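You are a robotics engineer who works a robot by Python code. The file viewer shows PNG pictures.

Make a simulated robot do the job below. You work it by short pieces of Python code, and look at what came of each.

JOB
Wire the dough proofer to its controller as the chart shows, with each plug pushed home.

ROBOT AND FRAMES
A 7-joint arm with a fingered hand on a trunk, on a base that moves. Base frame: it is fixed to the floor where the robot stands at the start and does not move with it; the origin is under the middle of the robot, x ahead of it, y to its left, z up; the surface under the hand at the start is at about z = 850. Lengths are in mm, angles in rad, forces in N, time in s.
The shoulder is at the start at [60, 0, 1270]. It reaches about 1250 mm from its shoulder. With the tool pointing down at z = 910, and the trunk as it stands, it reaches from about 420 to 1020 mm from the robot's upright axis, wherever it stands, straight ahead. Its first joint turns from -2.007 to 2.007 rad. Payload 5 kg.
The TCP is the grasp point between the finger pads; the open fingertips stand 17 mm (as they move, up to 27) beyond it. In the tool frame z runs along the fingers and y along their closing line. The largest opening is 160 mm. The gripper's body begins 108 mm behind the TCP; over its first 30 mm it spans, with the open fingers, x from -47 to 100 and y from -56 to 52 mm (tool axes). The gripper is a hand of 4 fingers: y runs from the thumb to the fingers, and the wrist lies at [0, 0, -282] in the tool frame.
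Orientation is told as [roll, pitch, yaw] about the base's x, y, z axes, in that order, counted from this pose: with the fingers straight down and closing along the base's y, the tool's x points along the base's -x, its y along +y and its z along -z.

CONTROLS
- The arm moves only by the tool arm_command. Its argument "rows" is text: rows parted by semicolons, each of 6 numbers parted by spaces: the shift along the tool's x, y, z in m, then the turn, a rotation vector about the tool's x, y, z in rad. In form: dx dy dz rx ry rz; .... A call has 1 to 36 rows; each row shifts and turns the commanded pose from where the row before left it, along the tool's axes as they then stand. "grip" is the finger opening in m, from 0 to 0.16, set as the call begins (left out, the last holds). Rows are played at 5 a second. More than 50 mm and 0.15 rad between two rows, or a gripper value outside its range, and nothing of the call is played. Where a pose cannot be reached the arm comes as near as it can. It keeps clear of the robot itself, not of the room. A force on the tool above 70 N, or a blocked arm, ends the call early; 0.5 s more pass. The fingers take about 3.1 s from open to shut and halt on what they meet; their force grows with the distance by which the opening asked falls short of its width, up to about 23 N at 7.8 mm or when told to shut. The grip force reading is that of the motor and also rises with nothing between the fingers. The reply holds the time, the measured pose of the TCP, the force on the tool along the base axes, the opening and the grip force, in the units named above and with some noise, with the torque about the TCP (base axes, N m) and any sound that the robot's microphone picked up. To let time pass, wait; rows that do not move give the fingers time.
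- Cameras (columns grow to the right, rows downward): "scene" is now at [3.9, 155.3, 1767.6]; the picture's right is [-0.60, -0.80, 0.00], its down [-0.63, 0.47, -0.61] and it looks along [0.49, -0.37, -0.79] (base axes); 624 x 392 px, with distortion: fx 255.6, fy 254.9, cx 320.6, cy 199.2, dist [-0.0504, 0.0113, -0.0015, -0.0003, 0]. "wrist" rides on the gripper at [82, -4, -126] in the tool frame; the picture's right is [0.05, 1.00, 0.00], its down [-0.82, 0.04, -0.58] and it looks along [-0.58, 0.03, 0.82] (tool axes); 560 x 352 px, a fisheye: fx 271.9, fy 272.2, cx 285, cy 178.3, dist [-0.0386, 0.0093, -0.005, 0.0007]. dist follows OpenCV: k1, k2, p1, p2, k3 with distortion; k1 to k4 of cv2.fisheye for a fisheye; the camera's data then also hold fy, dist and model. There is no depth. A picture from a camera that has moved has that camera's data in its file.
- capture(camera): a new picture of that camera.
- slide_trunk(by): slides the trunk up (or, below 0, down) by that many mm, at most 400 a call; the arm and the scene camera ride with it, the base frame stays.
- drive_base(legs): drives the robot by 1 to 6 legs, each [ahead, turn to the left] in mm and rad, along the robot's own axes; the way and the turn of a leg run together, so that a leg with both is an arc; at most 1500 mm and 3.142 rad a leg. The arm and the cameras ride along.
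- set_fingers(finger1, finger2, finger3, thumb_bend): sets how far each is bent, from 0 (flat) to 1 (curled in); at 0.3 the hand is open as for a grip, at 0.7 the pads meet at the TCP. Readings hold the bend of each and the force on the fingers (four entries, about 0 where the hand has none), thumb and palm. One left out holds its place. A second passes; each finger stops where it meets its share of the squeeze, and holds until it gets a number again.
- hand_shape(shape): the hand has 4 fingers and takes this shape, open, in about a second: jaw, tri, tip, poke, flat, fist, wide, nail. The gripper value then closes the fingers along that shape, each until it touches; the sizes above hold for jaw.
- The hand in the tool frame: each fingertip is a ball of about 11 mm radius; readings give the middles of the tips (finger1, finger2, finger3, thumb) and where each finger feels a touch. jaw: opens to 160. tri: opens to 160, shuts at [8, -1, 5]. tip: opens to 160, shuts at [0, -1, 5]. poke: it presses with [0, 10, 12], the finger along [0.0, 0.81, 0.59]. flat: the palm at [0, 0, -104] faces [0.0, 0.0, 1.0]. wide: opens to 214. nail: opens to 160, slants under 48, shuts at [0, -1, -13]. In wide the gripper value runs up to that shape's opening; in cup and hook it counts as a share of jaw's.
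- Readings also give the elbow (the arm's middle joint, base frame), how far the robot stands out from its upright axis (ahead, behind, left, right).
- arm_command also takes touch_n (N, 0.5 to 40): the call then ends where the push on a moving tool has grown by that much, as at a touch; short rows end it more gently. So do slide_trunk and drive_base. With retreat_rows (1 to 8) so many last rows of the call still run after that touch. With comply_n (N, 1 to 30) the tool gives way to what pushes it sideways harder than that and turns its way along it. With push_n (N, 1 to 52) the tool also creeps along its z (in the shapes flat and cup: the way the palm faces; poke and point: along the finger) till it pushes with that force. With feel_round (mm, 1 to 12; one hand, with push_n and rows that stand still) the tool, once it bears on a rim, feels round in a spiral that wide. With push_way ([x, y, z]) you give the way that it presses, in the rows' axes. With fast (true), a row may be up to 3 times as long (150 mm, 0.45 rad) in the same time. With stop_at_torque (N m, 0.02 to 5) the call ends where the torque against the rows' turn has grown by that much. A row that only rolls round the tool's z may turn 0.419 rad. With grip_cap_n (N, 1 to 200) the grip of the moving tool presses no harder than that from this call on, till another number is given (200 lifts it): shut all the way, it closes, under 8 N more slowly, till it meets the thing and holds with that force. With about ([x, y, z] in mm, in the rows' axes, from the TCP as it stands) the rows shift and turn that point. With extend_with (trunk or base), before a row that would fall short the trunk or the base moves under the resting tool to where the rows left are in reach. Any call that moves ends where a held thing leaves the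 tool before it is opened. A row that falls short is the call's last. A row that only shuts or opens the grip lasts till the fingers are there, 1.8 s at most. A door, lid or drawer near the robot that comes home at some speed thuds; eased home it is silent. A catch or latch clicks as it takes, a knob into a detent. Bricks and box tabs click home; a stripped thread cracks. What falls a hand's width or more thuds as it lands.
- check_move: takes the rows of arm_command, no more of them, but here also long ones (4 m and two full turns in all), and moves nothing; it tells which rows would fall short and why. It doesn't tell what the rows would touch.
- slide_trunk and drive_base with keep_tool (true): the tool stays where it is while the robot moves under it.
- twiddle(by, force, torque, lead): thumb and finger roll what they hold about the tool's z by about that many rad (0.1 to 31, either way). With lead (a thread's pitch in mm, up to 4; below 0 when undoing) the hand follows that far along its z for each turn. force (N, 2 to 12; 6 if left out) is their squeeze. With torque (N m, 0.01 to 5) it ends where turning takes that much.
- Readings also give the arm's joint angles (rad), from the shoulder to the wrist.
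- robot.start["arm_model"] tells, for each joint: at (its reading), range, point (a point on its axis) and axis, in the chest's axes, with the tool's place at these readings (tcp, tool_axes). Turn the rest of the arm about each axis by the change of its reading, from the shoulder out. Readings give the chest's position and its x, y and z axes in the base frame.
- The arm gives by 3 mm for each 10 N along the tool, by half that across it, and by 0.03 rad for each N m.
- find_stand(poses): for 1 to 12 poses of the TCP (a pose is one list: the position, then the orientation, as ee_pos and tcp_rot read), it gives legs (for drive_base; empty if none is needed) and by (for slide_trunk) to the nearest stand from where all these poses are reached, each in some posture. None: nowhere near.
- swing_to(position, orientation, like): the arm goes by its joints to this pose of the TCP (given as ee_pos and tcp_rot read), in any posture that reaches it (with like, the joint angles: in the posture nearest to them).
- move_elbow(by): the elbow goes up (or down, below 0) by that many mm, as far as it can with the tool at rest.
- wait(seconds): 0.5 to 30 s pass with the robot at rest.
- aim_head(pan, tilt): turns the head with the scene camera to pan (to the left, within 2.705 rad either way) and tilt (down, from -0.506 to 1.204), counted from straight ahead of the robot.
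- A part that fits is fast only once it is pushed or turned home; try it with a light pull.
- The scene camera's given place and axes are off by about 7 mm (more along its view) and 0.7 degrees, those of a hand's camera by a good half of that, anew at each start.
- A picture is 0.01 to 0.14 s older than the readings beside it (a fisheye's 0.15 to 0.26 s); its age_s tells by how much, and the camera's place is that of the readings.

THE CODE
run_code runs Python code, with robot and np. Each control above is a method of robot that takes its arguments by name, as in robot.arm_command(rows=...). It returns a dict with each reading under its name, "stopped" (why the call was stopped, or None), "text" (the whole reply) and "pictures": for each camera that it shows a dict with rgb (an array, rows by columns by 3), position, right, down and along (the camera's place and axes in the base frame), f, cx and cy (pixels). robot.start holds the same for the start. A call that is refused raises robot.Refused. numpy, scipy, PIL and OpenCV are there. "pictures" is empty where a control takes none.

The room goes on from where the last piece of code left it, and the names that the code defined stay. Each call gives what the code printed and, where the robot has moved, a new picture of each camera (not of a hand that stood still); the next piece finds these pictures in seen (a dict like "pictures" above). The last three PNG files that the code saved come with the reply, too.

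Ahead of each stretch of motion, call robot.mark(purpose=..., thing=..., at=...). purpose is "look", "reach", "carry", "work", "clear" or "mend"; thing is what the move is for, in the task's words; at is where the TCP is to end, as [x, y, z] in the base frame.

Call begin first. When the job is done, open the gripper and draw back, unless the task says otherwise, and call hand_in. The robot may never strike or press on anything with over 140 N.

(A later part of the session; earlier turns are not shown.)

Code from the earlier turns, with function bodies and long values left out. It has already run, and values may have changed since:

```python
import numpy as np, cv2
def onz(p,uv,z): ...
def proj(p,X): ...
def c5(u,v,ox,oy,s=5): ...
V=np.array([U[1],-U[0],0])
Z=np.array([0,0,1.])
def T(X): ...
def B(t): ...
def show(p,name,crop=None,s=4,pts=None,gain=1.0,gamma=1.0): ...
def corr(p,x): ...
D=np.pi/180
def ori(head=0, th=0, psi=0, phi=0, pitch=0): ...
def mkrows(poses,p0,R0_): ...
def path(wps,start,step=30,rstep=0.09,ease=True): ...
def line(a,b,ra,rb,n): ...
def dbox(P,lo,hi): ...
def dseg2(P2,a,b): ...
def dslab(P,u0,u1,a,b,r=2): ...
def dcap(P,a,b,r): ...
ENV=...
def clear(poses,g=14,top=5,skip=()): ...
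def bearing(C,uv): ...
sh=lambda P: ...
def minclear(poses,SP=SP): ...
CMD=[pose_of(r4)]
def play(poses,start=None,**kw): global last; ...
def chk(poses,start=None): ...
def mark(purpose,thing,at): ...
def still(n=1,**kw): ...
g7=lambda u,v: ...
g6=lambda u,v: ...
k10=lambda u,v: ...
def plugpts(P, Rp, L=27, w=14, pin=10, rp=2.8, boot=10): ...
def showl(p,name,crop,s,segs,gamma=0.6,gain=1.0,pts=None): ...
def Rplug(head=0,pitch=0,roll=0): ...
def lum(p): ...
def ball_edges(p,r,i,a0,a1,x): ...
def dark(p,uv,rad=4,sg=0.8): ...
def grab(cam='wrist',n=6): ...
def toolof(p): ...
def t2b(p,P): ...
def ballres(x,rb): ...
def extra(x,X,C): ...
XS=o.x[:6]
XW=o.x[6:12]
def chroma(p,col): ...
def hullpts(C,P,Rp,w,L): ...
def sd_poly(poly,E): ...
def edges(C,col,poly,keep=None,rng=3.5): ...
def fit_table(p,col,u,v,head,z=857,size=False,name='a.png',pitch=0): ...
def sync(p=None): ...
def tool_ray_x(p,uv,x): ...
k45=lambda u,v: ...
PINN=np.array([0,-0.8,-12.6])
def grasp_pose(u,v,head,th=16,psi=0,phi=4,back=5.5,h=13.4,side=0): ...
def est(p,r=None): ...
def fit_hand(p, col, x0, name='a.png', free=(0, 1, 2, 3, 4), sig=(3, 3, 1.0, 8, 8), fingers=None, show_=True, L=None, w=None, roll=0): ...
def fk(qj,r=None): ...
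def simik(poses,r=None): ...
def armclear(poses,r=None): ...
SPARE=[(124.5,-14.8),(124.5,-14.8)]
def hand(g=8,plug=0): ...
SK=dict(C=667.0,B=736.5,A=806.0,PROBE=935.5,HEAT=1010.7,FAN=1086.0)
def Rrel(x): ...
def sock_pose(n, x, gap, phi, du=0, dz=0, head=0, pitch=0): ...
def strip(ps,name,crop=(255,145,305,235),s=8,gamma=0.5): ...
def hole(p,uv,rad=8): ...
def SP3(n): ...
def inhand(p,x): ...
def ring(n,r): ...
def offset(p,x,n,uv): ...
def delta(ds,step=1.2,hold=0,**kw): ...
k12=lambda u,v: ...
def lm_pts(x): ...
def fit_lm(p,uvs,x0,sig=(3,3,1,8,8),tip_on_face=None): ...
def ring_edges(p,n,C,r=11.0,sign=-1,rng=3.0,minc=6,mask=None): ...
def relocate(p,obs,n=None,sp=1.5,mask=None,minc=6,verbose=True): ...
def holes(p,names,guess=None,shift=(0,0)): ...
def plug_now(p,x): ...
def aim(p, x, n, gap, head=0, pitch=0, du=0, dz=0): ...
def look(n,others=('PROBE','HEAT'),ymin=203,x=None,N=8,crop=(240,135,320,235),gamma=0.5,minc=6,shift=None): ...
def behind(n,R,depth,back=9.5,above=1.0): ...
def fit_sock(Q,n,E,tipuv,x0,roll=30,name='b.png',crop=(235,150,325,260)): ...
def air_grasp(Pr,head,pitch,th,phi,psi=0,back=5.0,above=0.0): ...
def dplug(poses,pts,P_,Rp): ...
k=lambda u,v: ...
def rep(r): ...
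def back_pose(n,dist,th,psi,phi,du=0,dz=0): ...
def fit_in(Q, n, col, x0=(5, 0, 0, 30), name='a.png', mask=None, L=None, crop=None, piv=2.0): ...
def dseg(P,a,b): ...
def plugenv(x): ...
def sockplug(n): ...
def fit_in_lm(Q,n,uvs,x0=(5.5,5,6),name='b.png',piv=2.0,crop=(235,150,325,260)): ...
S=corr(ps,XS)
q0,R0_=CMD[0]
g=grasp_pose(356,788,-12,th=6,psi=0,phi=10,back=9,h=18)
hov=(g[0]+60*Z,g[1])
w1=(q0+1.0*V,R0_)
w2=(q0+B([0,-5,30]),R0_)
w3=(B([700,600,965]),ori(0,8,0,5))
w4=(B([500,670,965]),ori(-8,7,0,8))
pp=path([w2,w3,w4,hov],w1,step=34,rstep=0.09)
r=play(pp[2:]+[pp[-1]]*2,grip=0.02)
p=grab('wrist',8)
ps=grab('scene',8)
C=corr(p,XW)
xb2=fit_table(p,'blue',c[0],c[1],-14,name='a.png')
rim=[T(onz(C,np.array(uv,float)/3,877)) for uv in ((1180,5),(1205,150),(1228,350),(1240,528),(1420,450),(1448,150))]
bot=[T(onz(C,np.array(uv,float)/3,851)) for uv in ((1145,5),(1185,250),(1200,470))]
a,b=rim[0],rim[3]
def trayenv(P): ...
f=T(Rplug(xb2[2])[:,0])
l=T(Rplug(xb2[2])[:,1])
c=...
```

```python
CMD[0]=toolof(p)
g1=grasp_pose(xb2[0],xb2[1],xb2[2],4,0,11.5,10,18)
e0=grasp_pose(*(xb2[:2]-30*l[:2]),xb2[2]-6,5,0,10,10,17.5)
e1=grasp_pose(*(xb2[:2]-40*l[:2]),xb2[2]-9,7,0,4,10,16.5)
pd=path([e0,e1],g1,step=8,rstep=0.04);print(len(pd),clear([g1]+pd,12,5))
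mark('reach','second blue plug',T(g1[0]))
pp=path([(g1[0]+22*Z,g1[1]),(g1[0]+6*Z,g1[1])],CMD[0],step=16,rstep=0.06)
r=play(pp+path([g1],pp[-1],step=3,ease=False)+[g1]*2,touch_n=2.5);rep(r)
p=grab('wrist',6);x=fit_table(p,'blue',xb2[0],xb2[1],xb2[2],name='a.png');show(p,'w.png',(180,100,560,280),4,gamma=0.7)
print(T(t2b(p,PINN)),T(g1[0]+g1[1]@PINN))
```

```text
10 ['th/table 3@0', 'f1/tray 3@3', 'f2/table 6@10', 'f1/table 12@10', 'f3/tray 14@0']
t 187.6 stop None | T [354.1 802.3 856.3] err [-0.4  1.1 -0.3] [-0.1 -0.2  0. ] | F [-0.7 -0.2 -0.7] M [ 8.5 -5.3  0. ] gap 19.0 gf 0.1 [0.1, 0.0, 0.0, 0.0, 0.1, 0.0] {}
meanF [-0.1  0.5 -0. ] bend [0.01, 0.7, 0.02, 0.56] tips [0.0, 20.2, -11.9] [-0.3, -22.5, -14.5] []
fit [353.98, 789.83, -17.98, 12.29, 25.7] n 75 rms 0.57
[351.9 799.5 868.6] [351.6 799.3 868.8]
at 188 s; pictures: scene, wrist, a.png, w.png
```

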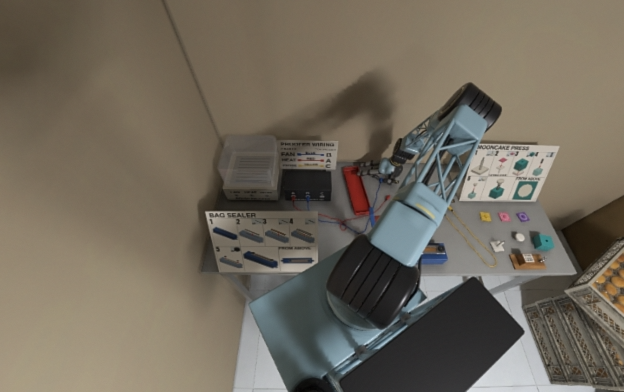

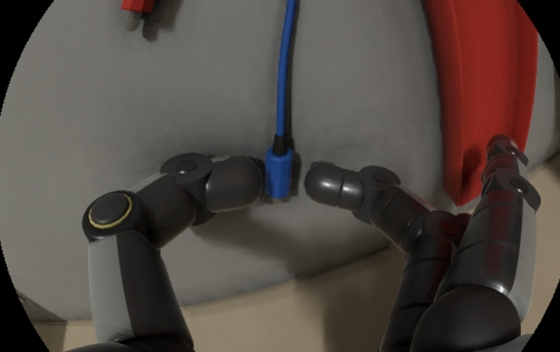

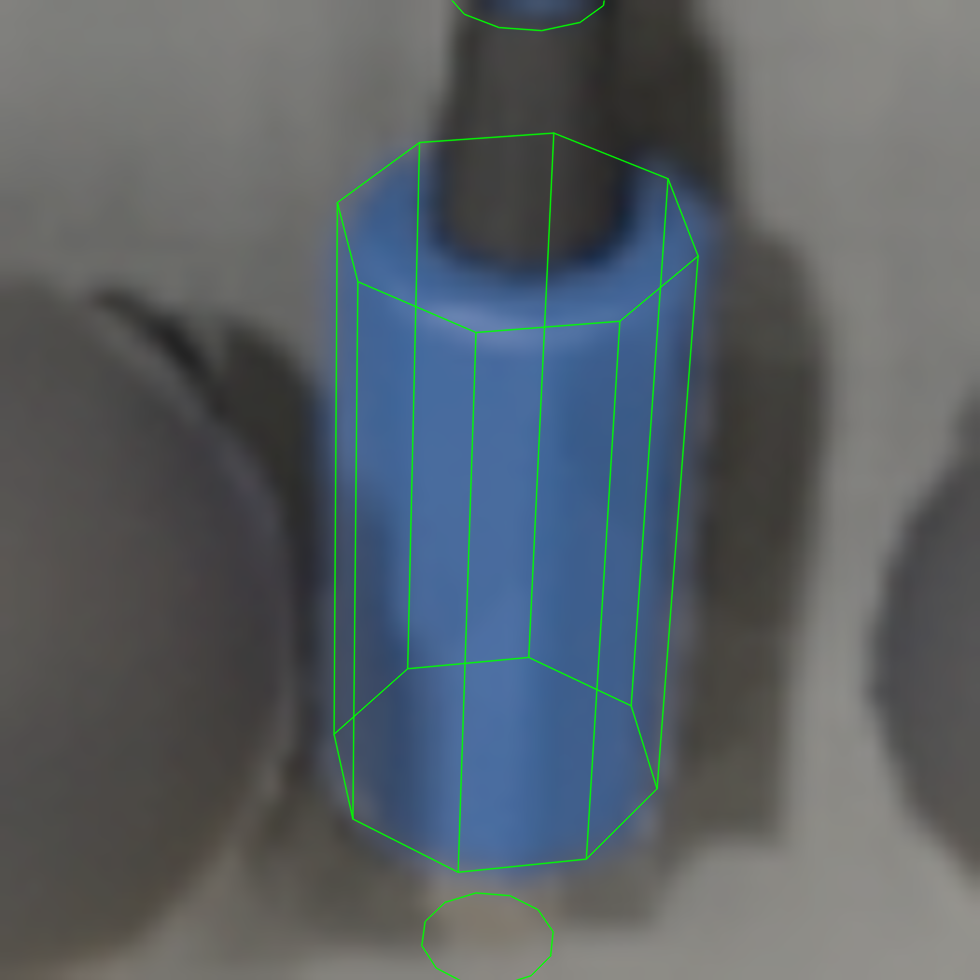

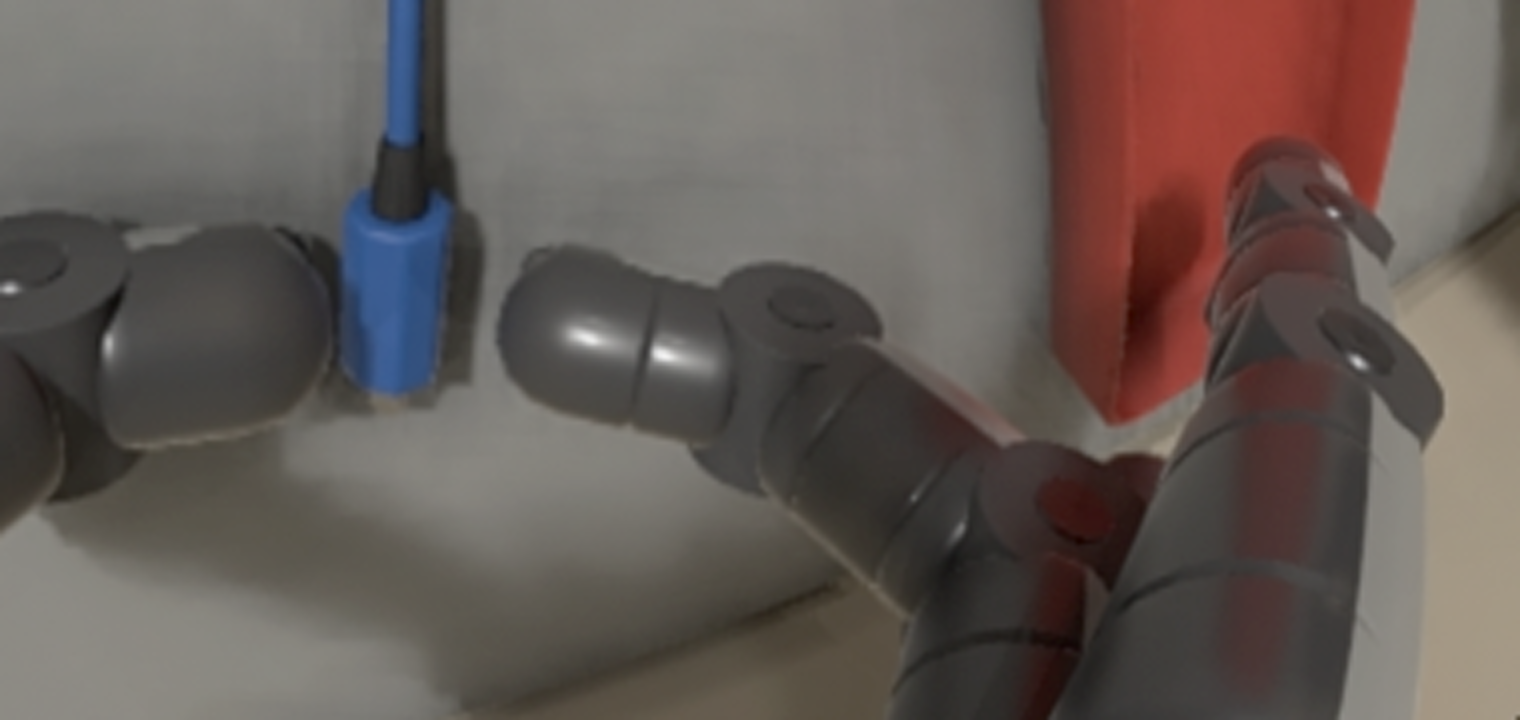

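```python
CMD[0]=toolof(p);xb2=x.copy()
ea=grasp_pose(*(xb2[:2]-3*l[:2]),xb2[2]-2,2,0,10.3,10,16.8)
e0=grasp_pose(*(xb2[:2]-27*l[:2]),xb2[2]-7,3,0,9,10,16.5)
e1=grasp_pose(*(xb2[:2]-41*l[:2]),xb2[2]-9,6,0,4,10,15.5)
pd=path([ea,e0,e1],CMD[0],step=6,rstep=0.04);print(len(pd),clear(pd,11,5))
mark('carry','second blue plug, drawn clear of the tray',T(e1[0]))
r=play(pd+[e1]*2,grip=0.011,touch_n=2.5);rep(r)
p=grab('wrist',6);c=xb2[:2]-39*l[:2];x=fit_table(p,'blue',c[0],c[1],xb2[2]-9,name='a.png');show(p,'w.png',(180,100,560,280),4,gamma=0.7)
print(T(t2b(p,PINN)))
```

```text
11 ['f1/tray 0@4', 'th/table 2@1', 'f2/table 5@10', 'f1/table 11@10', 'f3/tray 14@0']
t 190.5 stop None | T [310.4 788.2 853.8] err [-1.3  1.  -0.1] [ 0.2  0.3 -0.3] | F [ 0.2 -0.7  0.6] M [ 10.7  16.9 -30. ] gap 10.6 gf 0.0 [0.0, 0.4, 0.0, 0.0, 0.0, 0.0] {'touch': [None, [1.3, 8.0, -6.4], None, None]}
meanF [-0.2 -0.1  0.9] bend [0.02, 0.72, 0.03, 0.58] tips [0.6, 15.1, -12.1] [-0.7, -18.0, -13.8] []
fit [318.96, 774.44, -31.22, 12.15, 25.7] n 77 rms 0.83
[311.6 785.2 864.3]
at 191 s; pictures: scene, wrist, a.png, w.png
```

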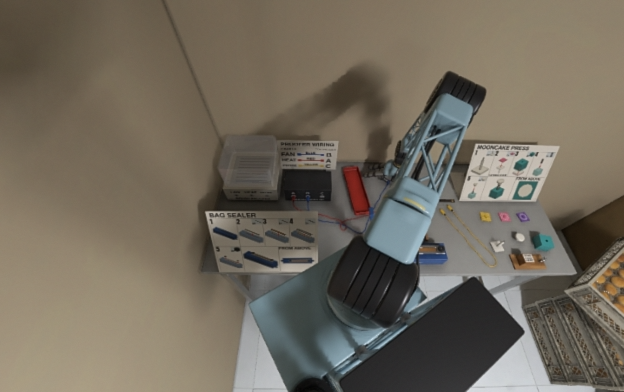

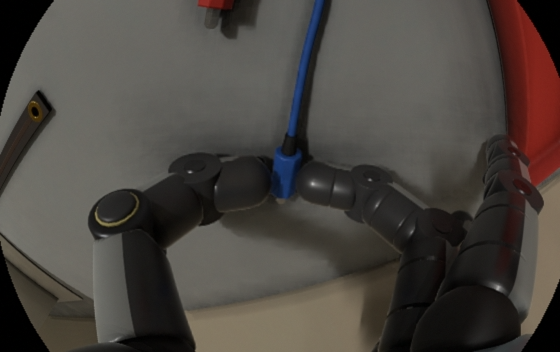

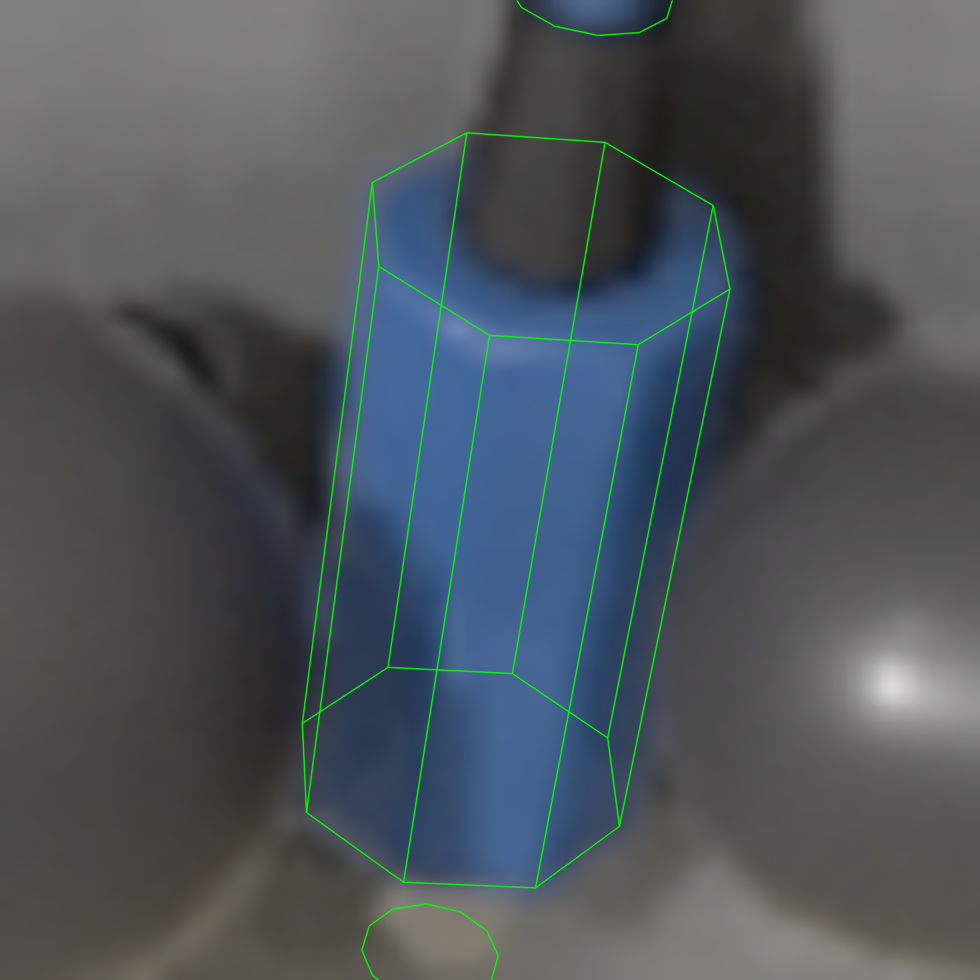

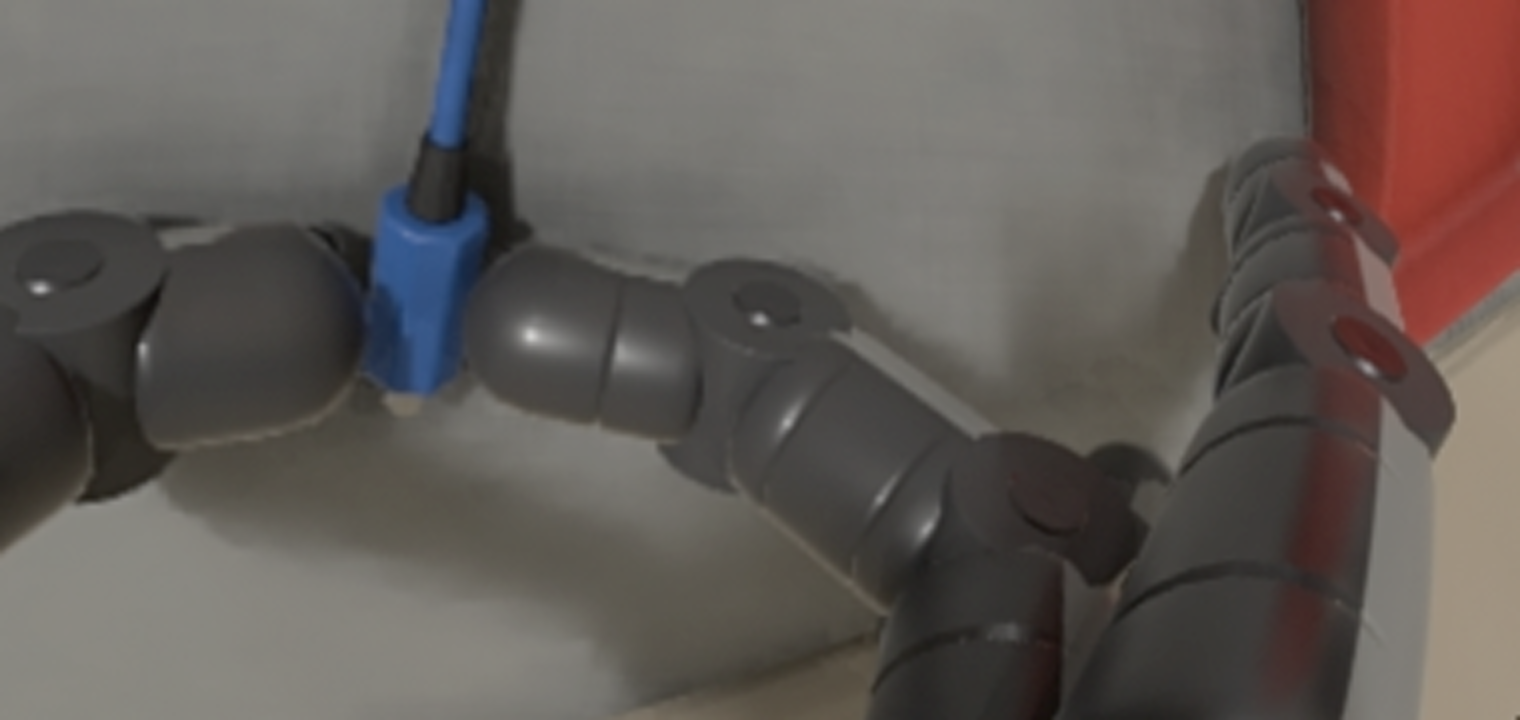

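```python
CMD[0]=toolof(p);x2=np.array([319.1,774.7,-31.0])
g2=grasp_pose(x2[0],x2[1],x2[2],8,0,2.5,4.8,13.0,side=0.5)
print(clear([g2],18,5))
mark('reach','second blue plug',T(g2[0]))
pp=path([(g2[0]+1*Z,g2[1]),(g2[0]-5*Z,g2[1])],CMD[0],step=2.0,rstep=0.03,ease=False);print(len(pp))
r=play([CMD[0]]+pp+[pp[-1]],grip=0.018,touch_n=2.5);rep(r)
p=grab('wrist',6);x=fit_table(p,'blue',*x2,name='a.png')
print(T(t2b(p,PINN)));q,R=toolof(p);print('rear in tool',(B([x[0],x[1],857.2])-q)@R,'axis in tool',Rplug(x[2])[:,0]@R)
```

```text
['th/table 1@0', 'f2/table 2@0', 'f1/table 5@0', 'f1/tray 12@0', 'f3/table 13@0']
8
t 193.5 stop stopped in row 10: the force on the tool changed by as much as was asked; the commanded pose now lies on the row's line, as far along as the tool got | T [315.1 782.1 849.7] err [-2.5  1.3  3.3] [-0.  -0.1 -0.2] | F [ 0.3 -0.2  0.4] M [ -2.2 -22.2   0. ] gap 16.5 gf 0.0 [0.0, 0.0, 0.0, 0.0, 0.7, 0.0] {'touch': [None, None, None, [7.9, -12.7, -2.8]]}
meanF None bend [0.02, 0.71, 0.03, 0.56] tips [0.0, 20.2, -10.9] [-0.4, -21.5, -14.3] []
fit [319.34, 777.34, -29.32, 11.96, 25.7] n 66 rms 1.44
[316.1 779.7 861.8]
rear in tool [ 4.4  0.5 -8.6] axis in tool [-1.   0.   0.1]
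at 194 s; pictures: scene, wrist, a.png
```

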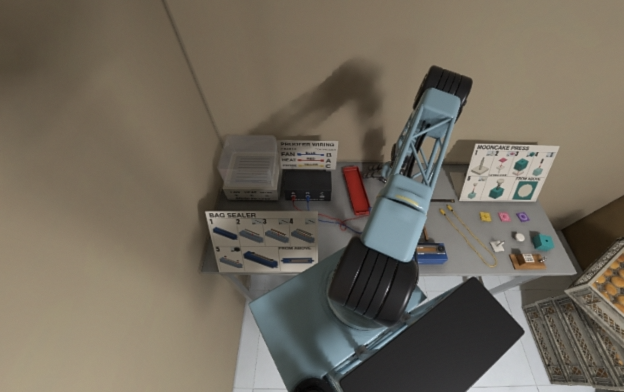

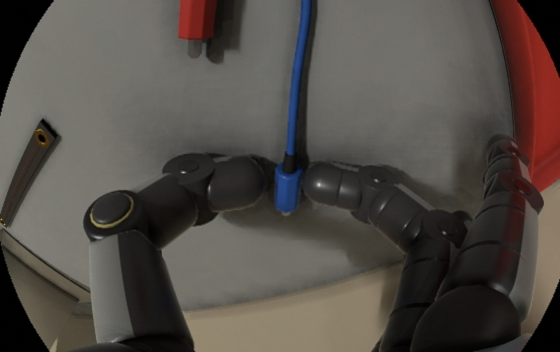

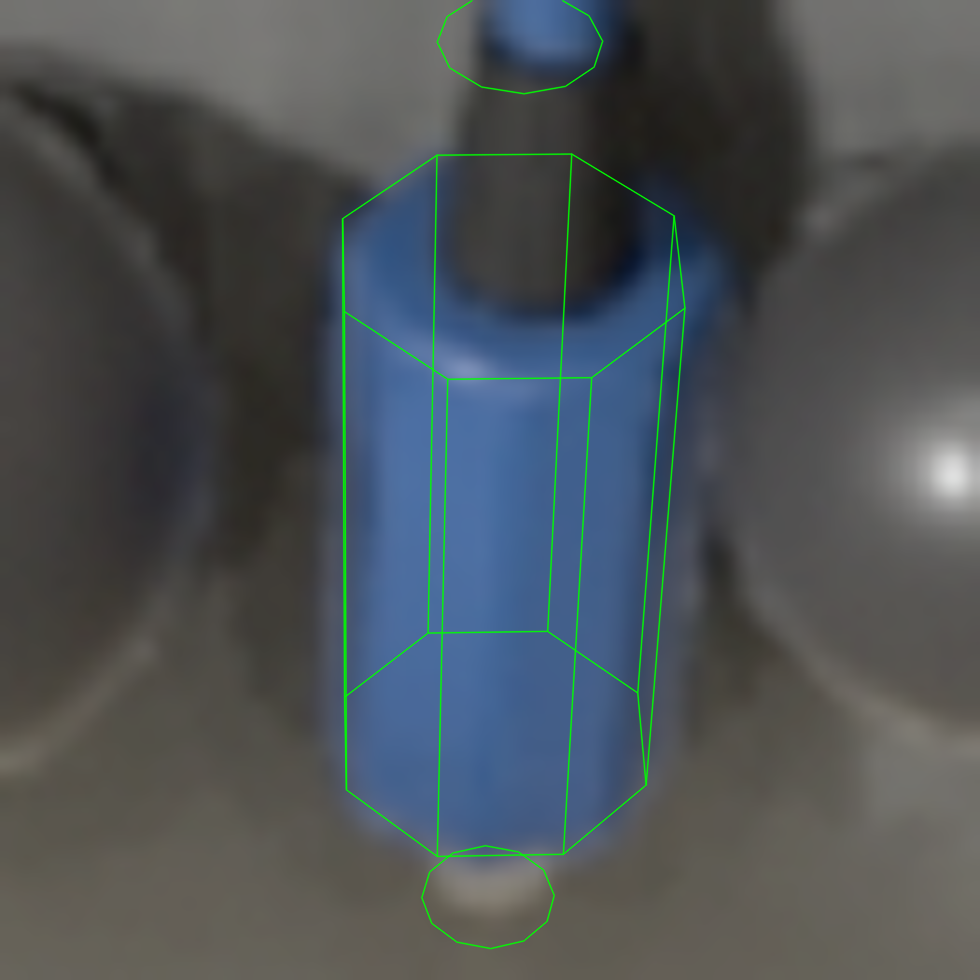

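```python
q,R=CMD[0];w=(q+1.5*R[:,1],R)
r=play([w]*3,grip=0.0,grip_cap_n=4.5,push_n=2.5);rep(r)
p=grab('wrist',3);CMD[0]=toolof(p);q,R=CMD[0]
x=fit_table(p,'blue',*x2,name='a.png');print('rear in tool',(B([x[0],x[1],857.2])-q)@R,'axis in tool',(Rplug(x[2])[:,0]@R)/D)
mark('carry','second blue plug to socket FAN',[1095,628,888])
w1=(q+26*Z,R);w2=(q+B([14,-30,62]),ori(-28,8,0,3))
pp=path([w1,w2],CMD[0],step=12);print(len(pp))
r=play(pp[:4])
r=play(pp[4:]+[pp[-1]]*2,grip=0.0,grip_cap_n=10);rep(r);print(r['fingertips'])
p=grab('wrist',6);show(p,'w.png',(240,140,320,245),10,gamma=0.6)
```

```text
t 194.7 stop None | T [316.6 782.4 850.1] err [ 0.2 -0.4  0.3] [-0.2  0.  -0. ] | F [ 1.  -0.5  0.9] M [-52.  198.5 -50. ] gap 7.9 gf 4.8 [1.5, 3.5, 0.0, 0.0, 3.5, 0.1] {'touch': [[32.3, 116.5, 1.2], [0.1, 6.2, -9.0], None, [1.8, -7.5, -10.1]]}
meanF [0.  0.2 0.4] bend [0.09, 0.73, 0.11, 0.59] tips [0.1, 14.1, -12.6] [0.4, -16.9, -14.2] []
fit [318.89, 775.01, -26.99, 12.29, 25.7] n 49 rms 1.01
rear in tool [ 4.1 -3.9 -8.8] axis in tool [-56.5   4.3   8.3]
9
t 195.9 stop None | T [316.7 782.6 881.8] err [-3.4  1.6  0.9] [-0.1 -0.2  0.1] | F [0.2 0.5 0.1] M [  1.4  58.3 -20. ] gap 7.9 gf 4.5 [0.0, 3.5, 0.0, 0.0, 3.4, 0.0] {'touch': [None, [0.5, 5.6, -8.6], None, [1.1, -6.8, -10.7]]}
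t 197.4 stop None | T [331.9 753.  912.2] err [-1.8  1.2  0.9] [-0.2 -0.2 -0.2] | F [-0.6 -0.2  0.2] M [-16.  -25.4 -10. ] gap 7.1 gf 10.2 [0.0, 7.5, 0.0, 0.1, 7.5, 0.1] {'touch': [None, [0.1, 6.5, -9.9], None, [0.9, -6.5, -10.7]]}
meanF [ 0.2 -0.2  0.1] bend [0.27, 0.73, 0.27, 0.59] tips [-0.1, 13.1, -12.2] [0.4, -16.9, -14.2] []
[[29.9, 94.9, 3.5], [-0.1, 13.1, -12.2], [-29.3, 95.5, 4.1], [0.4, -16.9, -14.2]]
at 197 s; pictures: scene, wrist, a.png, w.png
```

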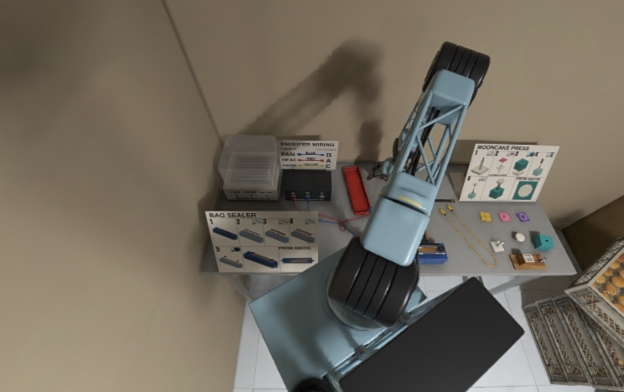

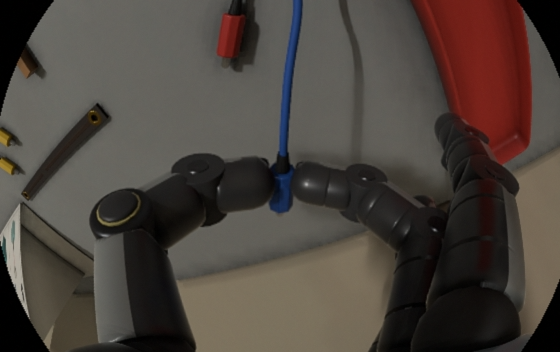

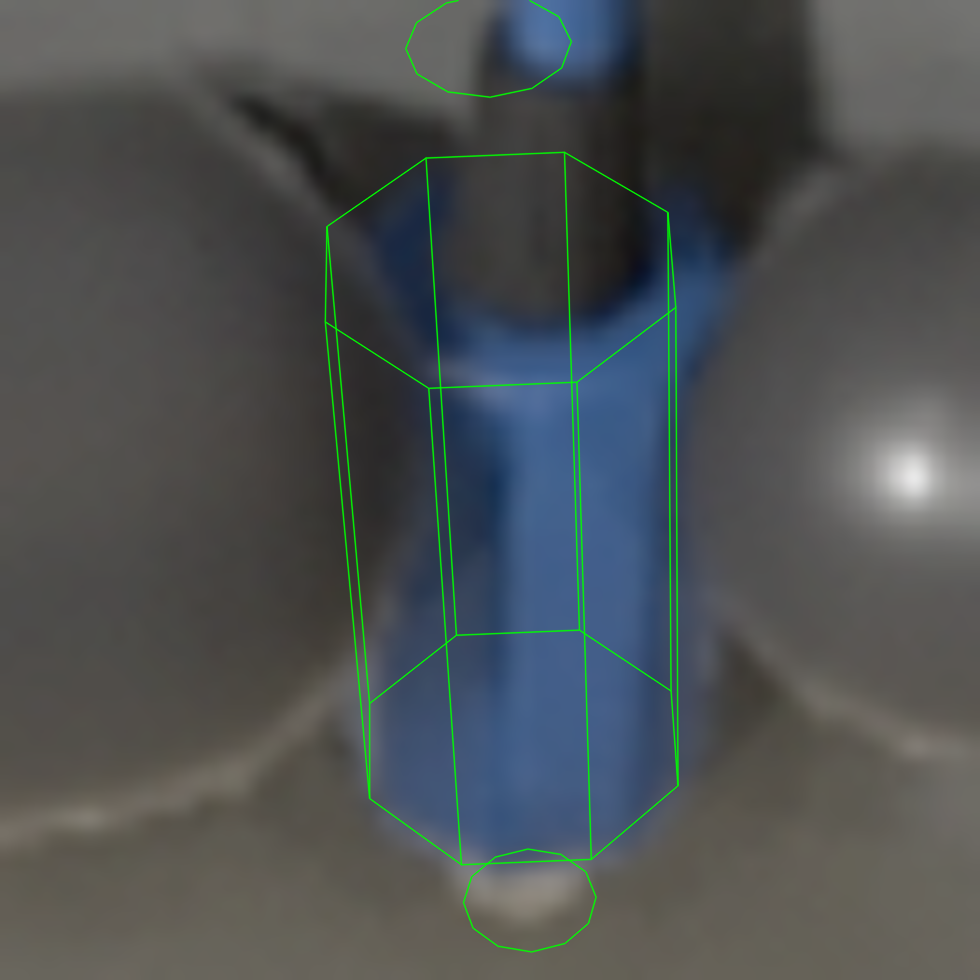

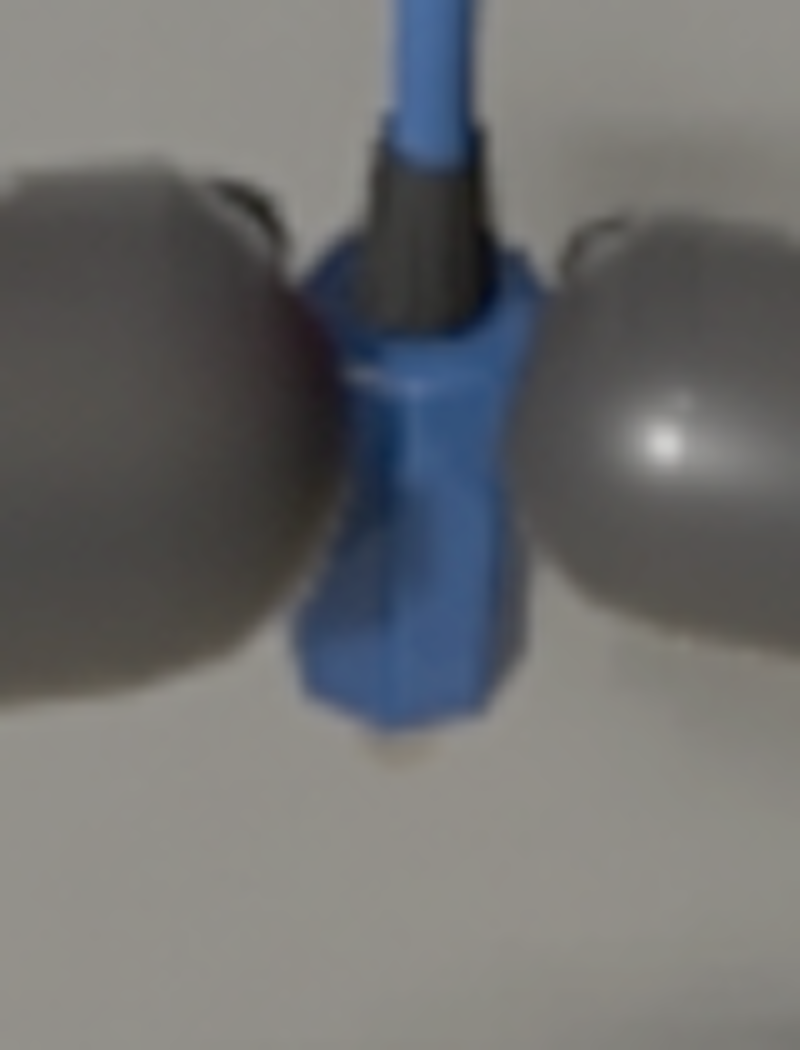

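```python
uv=[c5(423,337,240,140,10),c5(418,387,240,140,10),c5(404,727,240,140,10),None,c5(433,172,240,140,10)]
xh=fit_lm(p,uv,[4.1,-1.8,-9.1,0,8.3],sig=(2,2,0.6,8,2))
for sp in ((95,4),(110,-4),(122,-12)):
  SPARE[:]=[sp,sp]
  for head,pitch,phi in ((0,3,38),(0,3,42),(2,4,40),(2,4,44)):
    print(sp,head,pitch,phi,clear([sock_pose('FAN',xh,5.5,phi,head=head,pitch=pitch)],7,6))
SPARE[:]=[(126,-16),(126,-16)]
for phi in (40,43): print('open',clear([back_pose('FAN',41,13,2,phi,du=-2,dz=-3)],15,5))
SPARE[:]=[(95,4),(95,4)]
for phi in (40,43): print('home',clear([back_pose('FAN',33,13,2,phi)],1,5))
```

```text
lm [4.76, -2.07, -9.07, -0.52, 8.1] +- [0.4 0.1 0.6 0.6 0.8] res [-0.1  0.9  0.3 -0.4 -0.1 -0.2 -0.2 -0.3]
(95, 4) 0 3 38 ['palm/prf 2@0', 'f3/prf 4@0', 'f3/hood 9@0', 'f1/wallL 12@0', 'th/prf 14@0', 'th/table 15@0']
(95, 4) 0 3 42 ['palm/prf -2@0', 'f3/prf 4@0', 'f3/hood 9@0', 'th/table 12@0', 'th/prf 13@0', 'palm/hood 14@0']
(95, 4) 2 4 40 ['palm/prf -3@0', 'f3/prf 4@0', 'f3/hood 12@0', 'th/prf 12@0', 'palm/hood 12@0', 'th/table 13@0']
(95, 4) 2 4 44 ['palm/prf -5@0', 'f3/prf 6@0', 'th/table 10@0', 'f3/hood 11@0', 'palm/hood 11@0', 'th/prf 12@0']
(110, -4) 0 3 38 ['palm/prf 2@0', 'f1/wallL 5@0', 'f3/wallL 11@0', 'f3/hood 11@0', 'th/prf 14@0', 'th/table 15@0']
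(110, -4) 0 3 42 ['palm/prf -2@0', 'f1/wallL 10@0', 'f3/hood 10@0', 'th/table 12@0', 'th/prf 13@0', 'palm/hood 14@0']
(110, -4) 2 4 40 ['palm/prf -3@0', 'f1/wallL 10@0', 'th/prf 12@0', 'palm/hood 12@0', 'th/table 13@0', 'f3/wallL 14@0']
(110, -4) 2 4 44 ['palm/prf -5@0', 'th/table 10@0', 'palm/hood 11@0', 'th/prf 12@0', 'f3/hood 13@0', 'f1/wallL 15@0']
(122, -12) 0 3 38 ['f1/wallL 1@0', 'palm/prf 2@0', 'f3/wallL 6@0', 'f3/hood 12@0', 'th/prf 14@0', 'th/table 15@0']
(122, -12) 0 3 42 ['palm/prf -2@0', 'f1/wallL 6@0', 'f3/hood 11@0', 'th/table 12@0', 'f3/wallL 12@0', 'th/prf 13@0']
(122, -12) 2 4 40 ['palm/prf -3@0', 'f1/wallL 6@0', 'f3/wallL 9@0', 'th/prf 12@0', 'palm/hood 12@0', 'th/table 13@0']
(122, -12) 2 4 44 ['palm/prf -5@0', 'th/table 10@0', 'palm/hood 11@0', 'f1/wallL 11@0', 'th/prf 12@0', 'f3/hood 14@0']
open ['f1/wallL 1@0', 'th/table 6@0', 'f3/wallL 8@0', 'palm/prf 16@0', 'th/prf 27@0']
open ['th/table 4@0', 'f1/wallL 5@0', 'f3/wallL 13@0', 'palm/prf 16@0', 'th/prf 27@0']
home ['f3/prf 7@0', 'palm/prf 9@0', 'f1/wallL 10@0', 'th/table 13@0', 'f3/hood 17@0']
home ['f3/prf 7@0', 'palm/prf 8@0', 'th/table 12@0', 'f1/wallL 13@0', 'f3/hood 17@0']
at 197 s; pictures: none, as the robot has not moved
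```

```python
SPARE[:]=[(95,4),(95,4)]
print(clear([sock_pose('FAN',xh,5.5,40,head=-2,pitch=3)],7,6))
CMD[0]=toolof(p)
P=sock_pose('FAN',xh,20,40,head=-2,pitch=3)
wps=[(B([420,610,935]),ori(-15,8,0,5)),(B([620,575,938]),ori(-3,9,0,10)),(B([850,590,932]),ori(0,10,0,28)),(B([1040,605,908]),P[1]),(P[0]+B([-4,-8,4]),P[1]),P]
pp=path(wps,CMD[0],step=27);print(len(pp),clear(pp,7,6));print(armclear(pp));chk(pp)
print([T(a[0]).round().tolist() for a in pp[14:24]])
```

```text
['palm/prf 3@0', 'f3/prf 4@0', 'f3/hood 7@0', 'f1/wallL 12@0', 'th/table 13@0', 'th/prf 15@0']
34 ['f3/prf 9@33', 'f1/wallL 12@33', 'th/table 13@33', 'palm/prf 17@33', 'f3/wallL 20@33', 'f3/hood 22@33']
([('card', (32, 28)), ('lever', (33, 12)), ('hood', (49, 33))], [0.42, 1.4, 0.56, 1.81, -0.22, -0.4, -1.13], array([ 676.4,  599.3, 1495.7]))
every row is in reach
fingertips at the last pose, as now bent (base frame): [[1123.0, 675.0, 946.0], [1104.0, 596.0, 910.0], [1169.0, 638.0, 955.0], [1091.0, 576.0, 892.0]]
[[624.0, 575.0, 938.0], [651.0, 575.0, 938.0], [677.0, 577.0, 938.0], [704.0, 578.0, 937.0], [731.0, 580.0, 936.0], [758.0, 582.0, 936.0], [785.0, 585.0, 935.0], [811.0, 587.0, 934.0], [838.0, 589.0, 933.0], [865.0, 591.0, 931.0]]
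at 197 s; pictures: scene, wrist
```

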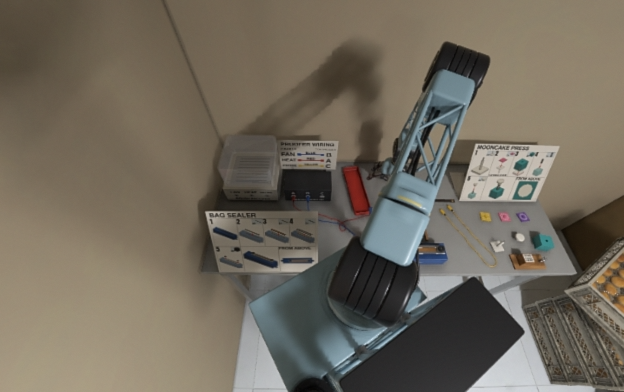

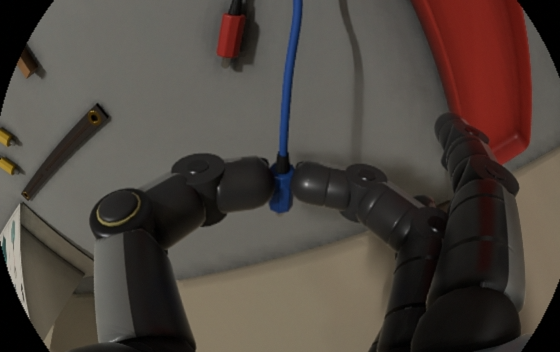

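```python
r=play(pp[:24]);rep(r)
ps=grab('scene',6); show(ps,'s.png',(200,130,460,290),6,gamma=0.8)
p=grab('wrist',4);show(p,'w.png',None,3,gamma=0.6)
```

```text
t 202.7 stop None | T [861.9 587.9 934.4] err [-2.9 -3.2  3.2] [ 0.2 -0.   0.3] | F [-0.2 -0.1 -0.2] M [  7.1 -63.6 -30. ] gap 7.0 gf 9.8 [0.1, 7.2, 0.0, 0.1, 7.3, 0.0] {'touch': [None, [-0.1, 4.4, -9.5], None, [0.9, -7.0, -11.1]]}
meanF None bend [0.27, 0.73, 0.27, 0.59] tips [-0.1, 13.1, -12.2] [0.4, -16.9, -14.2] []
at 203 s; pictures: scene, wrist, s.png, w.png
```

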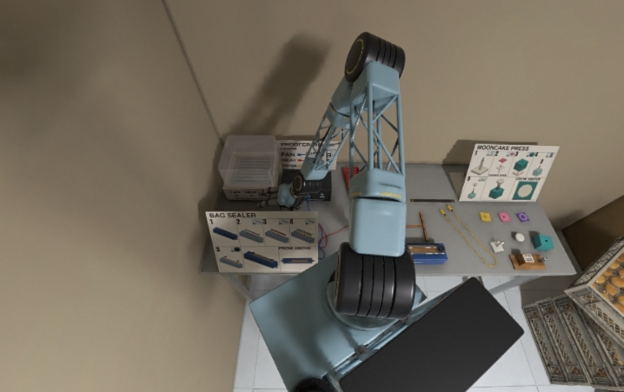

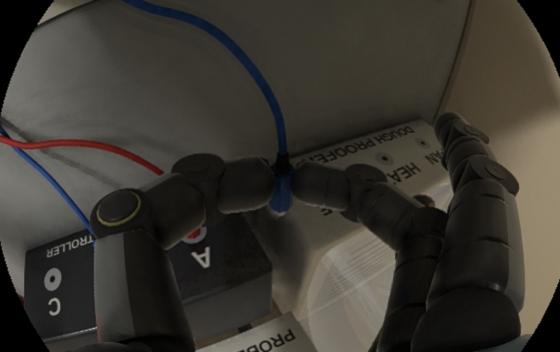

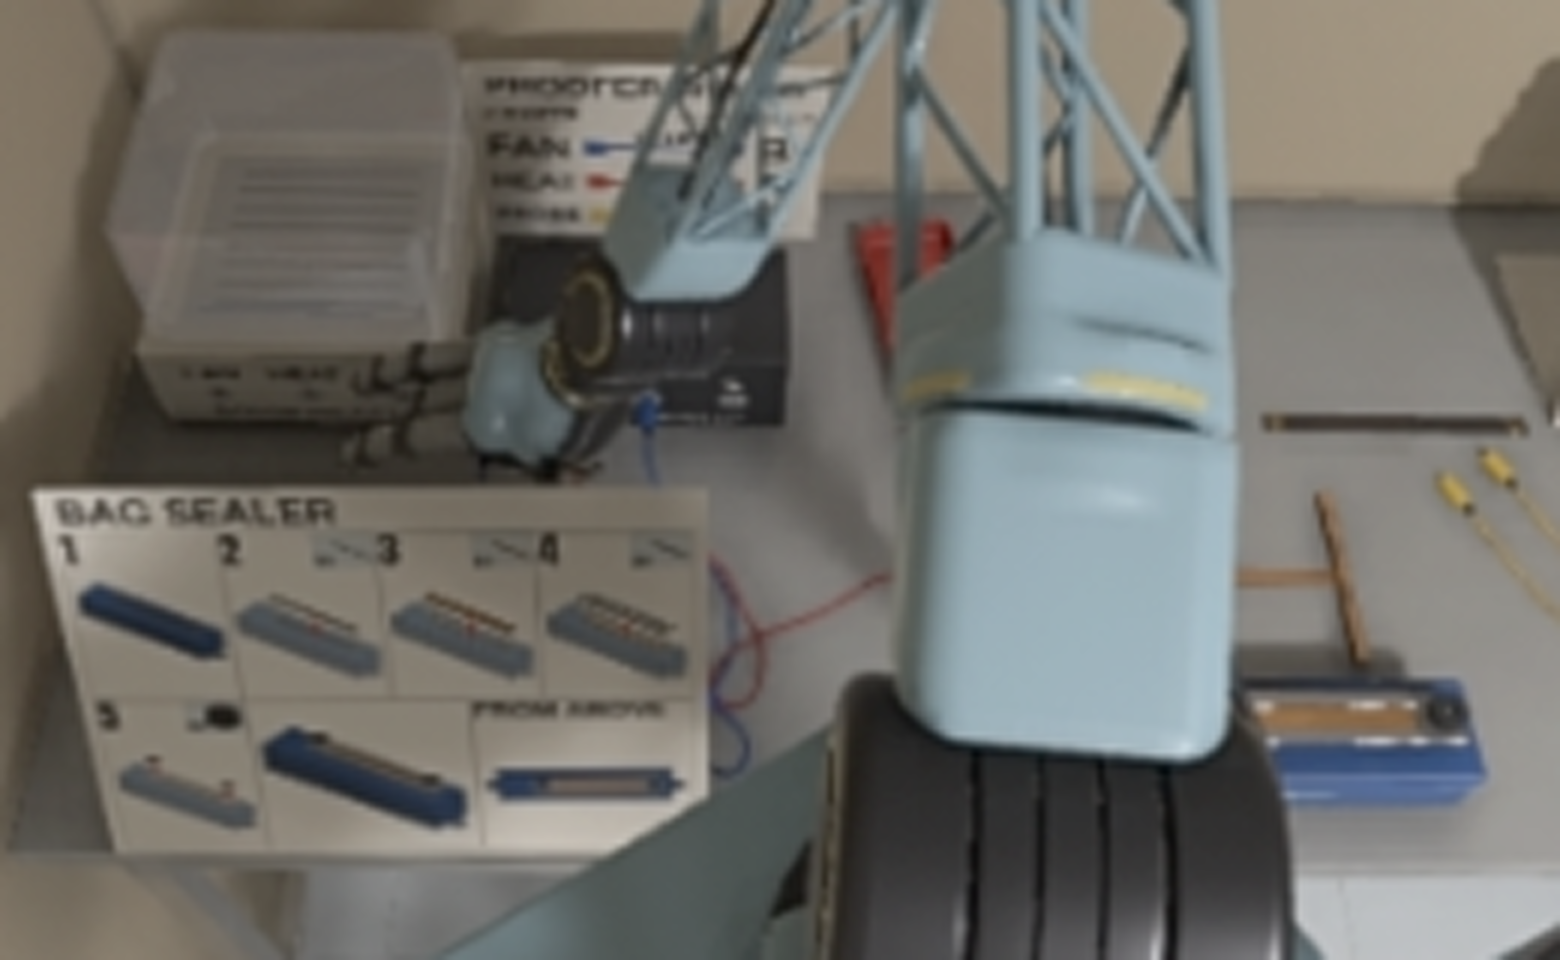

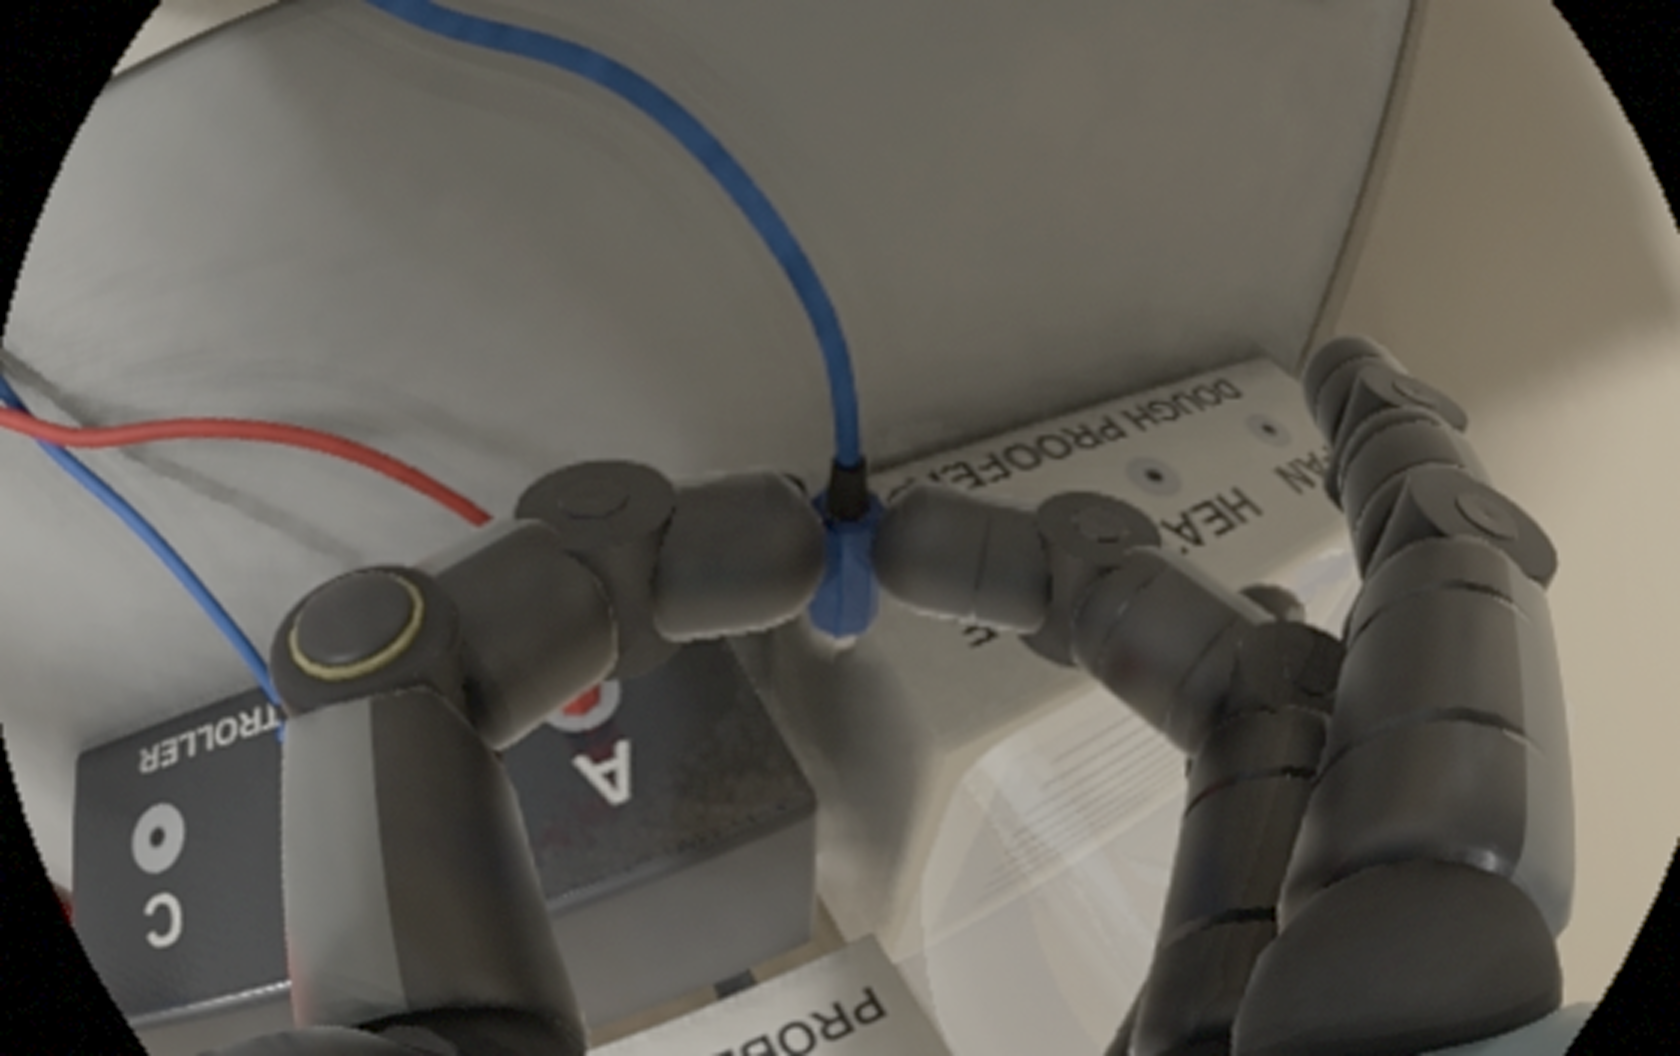

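```python
r=play(pp[24:]+[pp[-1]]*2);rep(r)
ps=grab('scene',6); show(ps,'s.png',(200,130,460,290),6,gamma=0.8)
p=grab('wrist',8);show(p,'w.png',None,3,gamma=0.6,pts=[SP3(k) for k in SK])
C=corr(p,XW);print({k:proj(C,SP3(k)).round(1) for k in SK})
```

```text
t 205.9 stop None | T [1092.3  617.1  891.8] err [-1.6 -7.   1.8] [ 0.2 -0.1  0.5] | F [-1.2  0.   0.2] M [ -4.5 -44.5 -20. ] gap 7.0 gf 9.9 [0.0, 6.7, 0.1, 0.1, 6.9, 0.0] {'touch': [None, [-0.4, 5.1, -9.1], None, [1.0, -6.8, -10.1]]}
meanF [ 0.4  0.3 -0.2] bend [0.27, 0.73, 0.27, 0.59] tips [-0.1, 13.1, -12.2] [-0.5, -15.9, -13.8] []
{'C': array([-51.8, 396.4]), 'B': array([-35.4, 391.2]), 'A': array([-10.6, 382.1]), 'PROBE': array([ 81.7, 339.9]), 'HEAT': array([175.6, 288.7]), 'FAN': array([276.9, 226.8])}
at 207 s; pictures: scene, wrist, s.png, w.png
```

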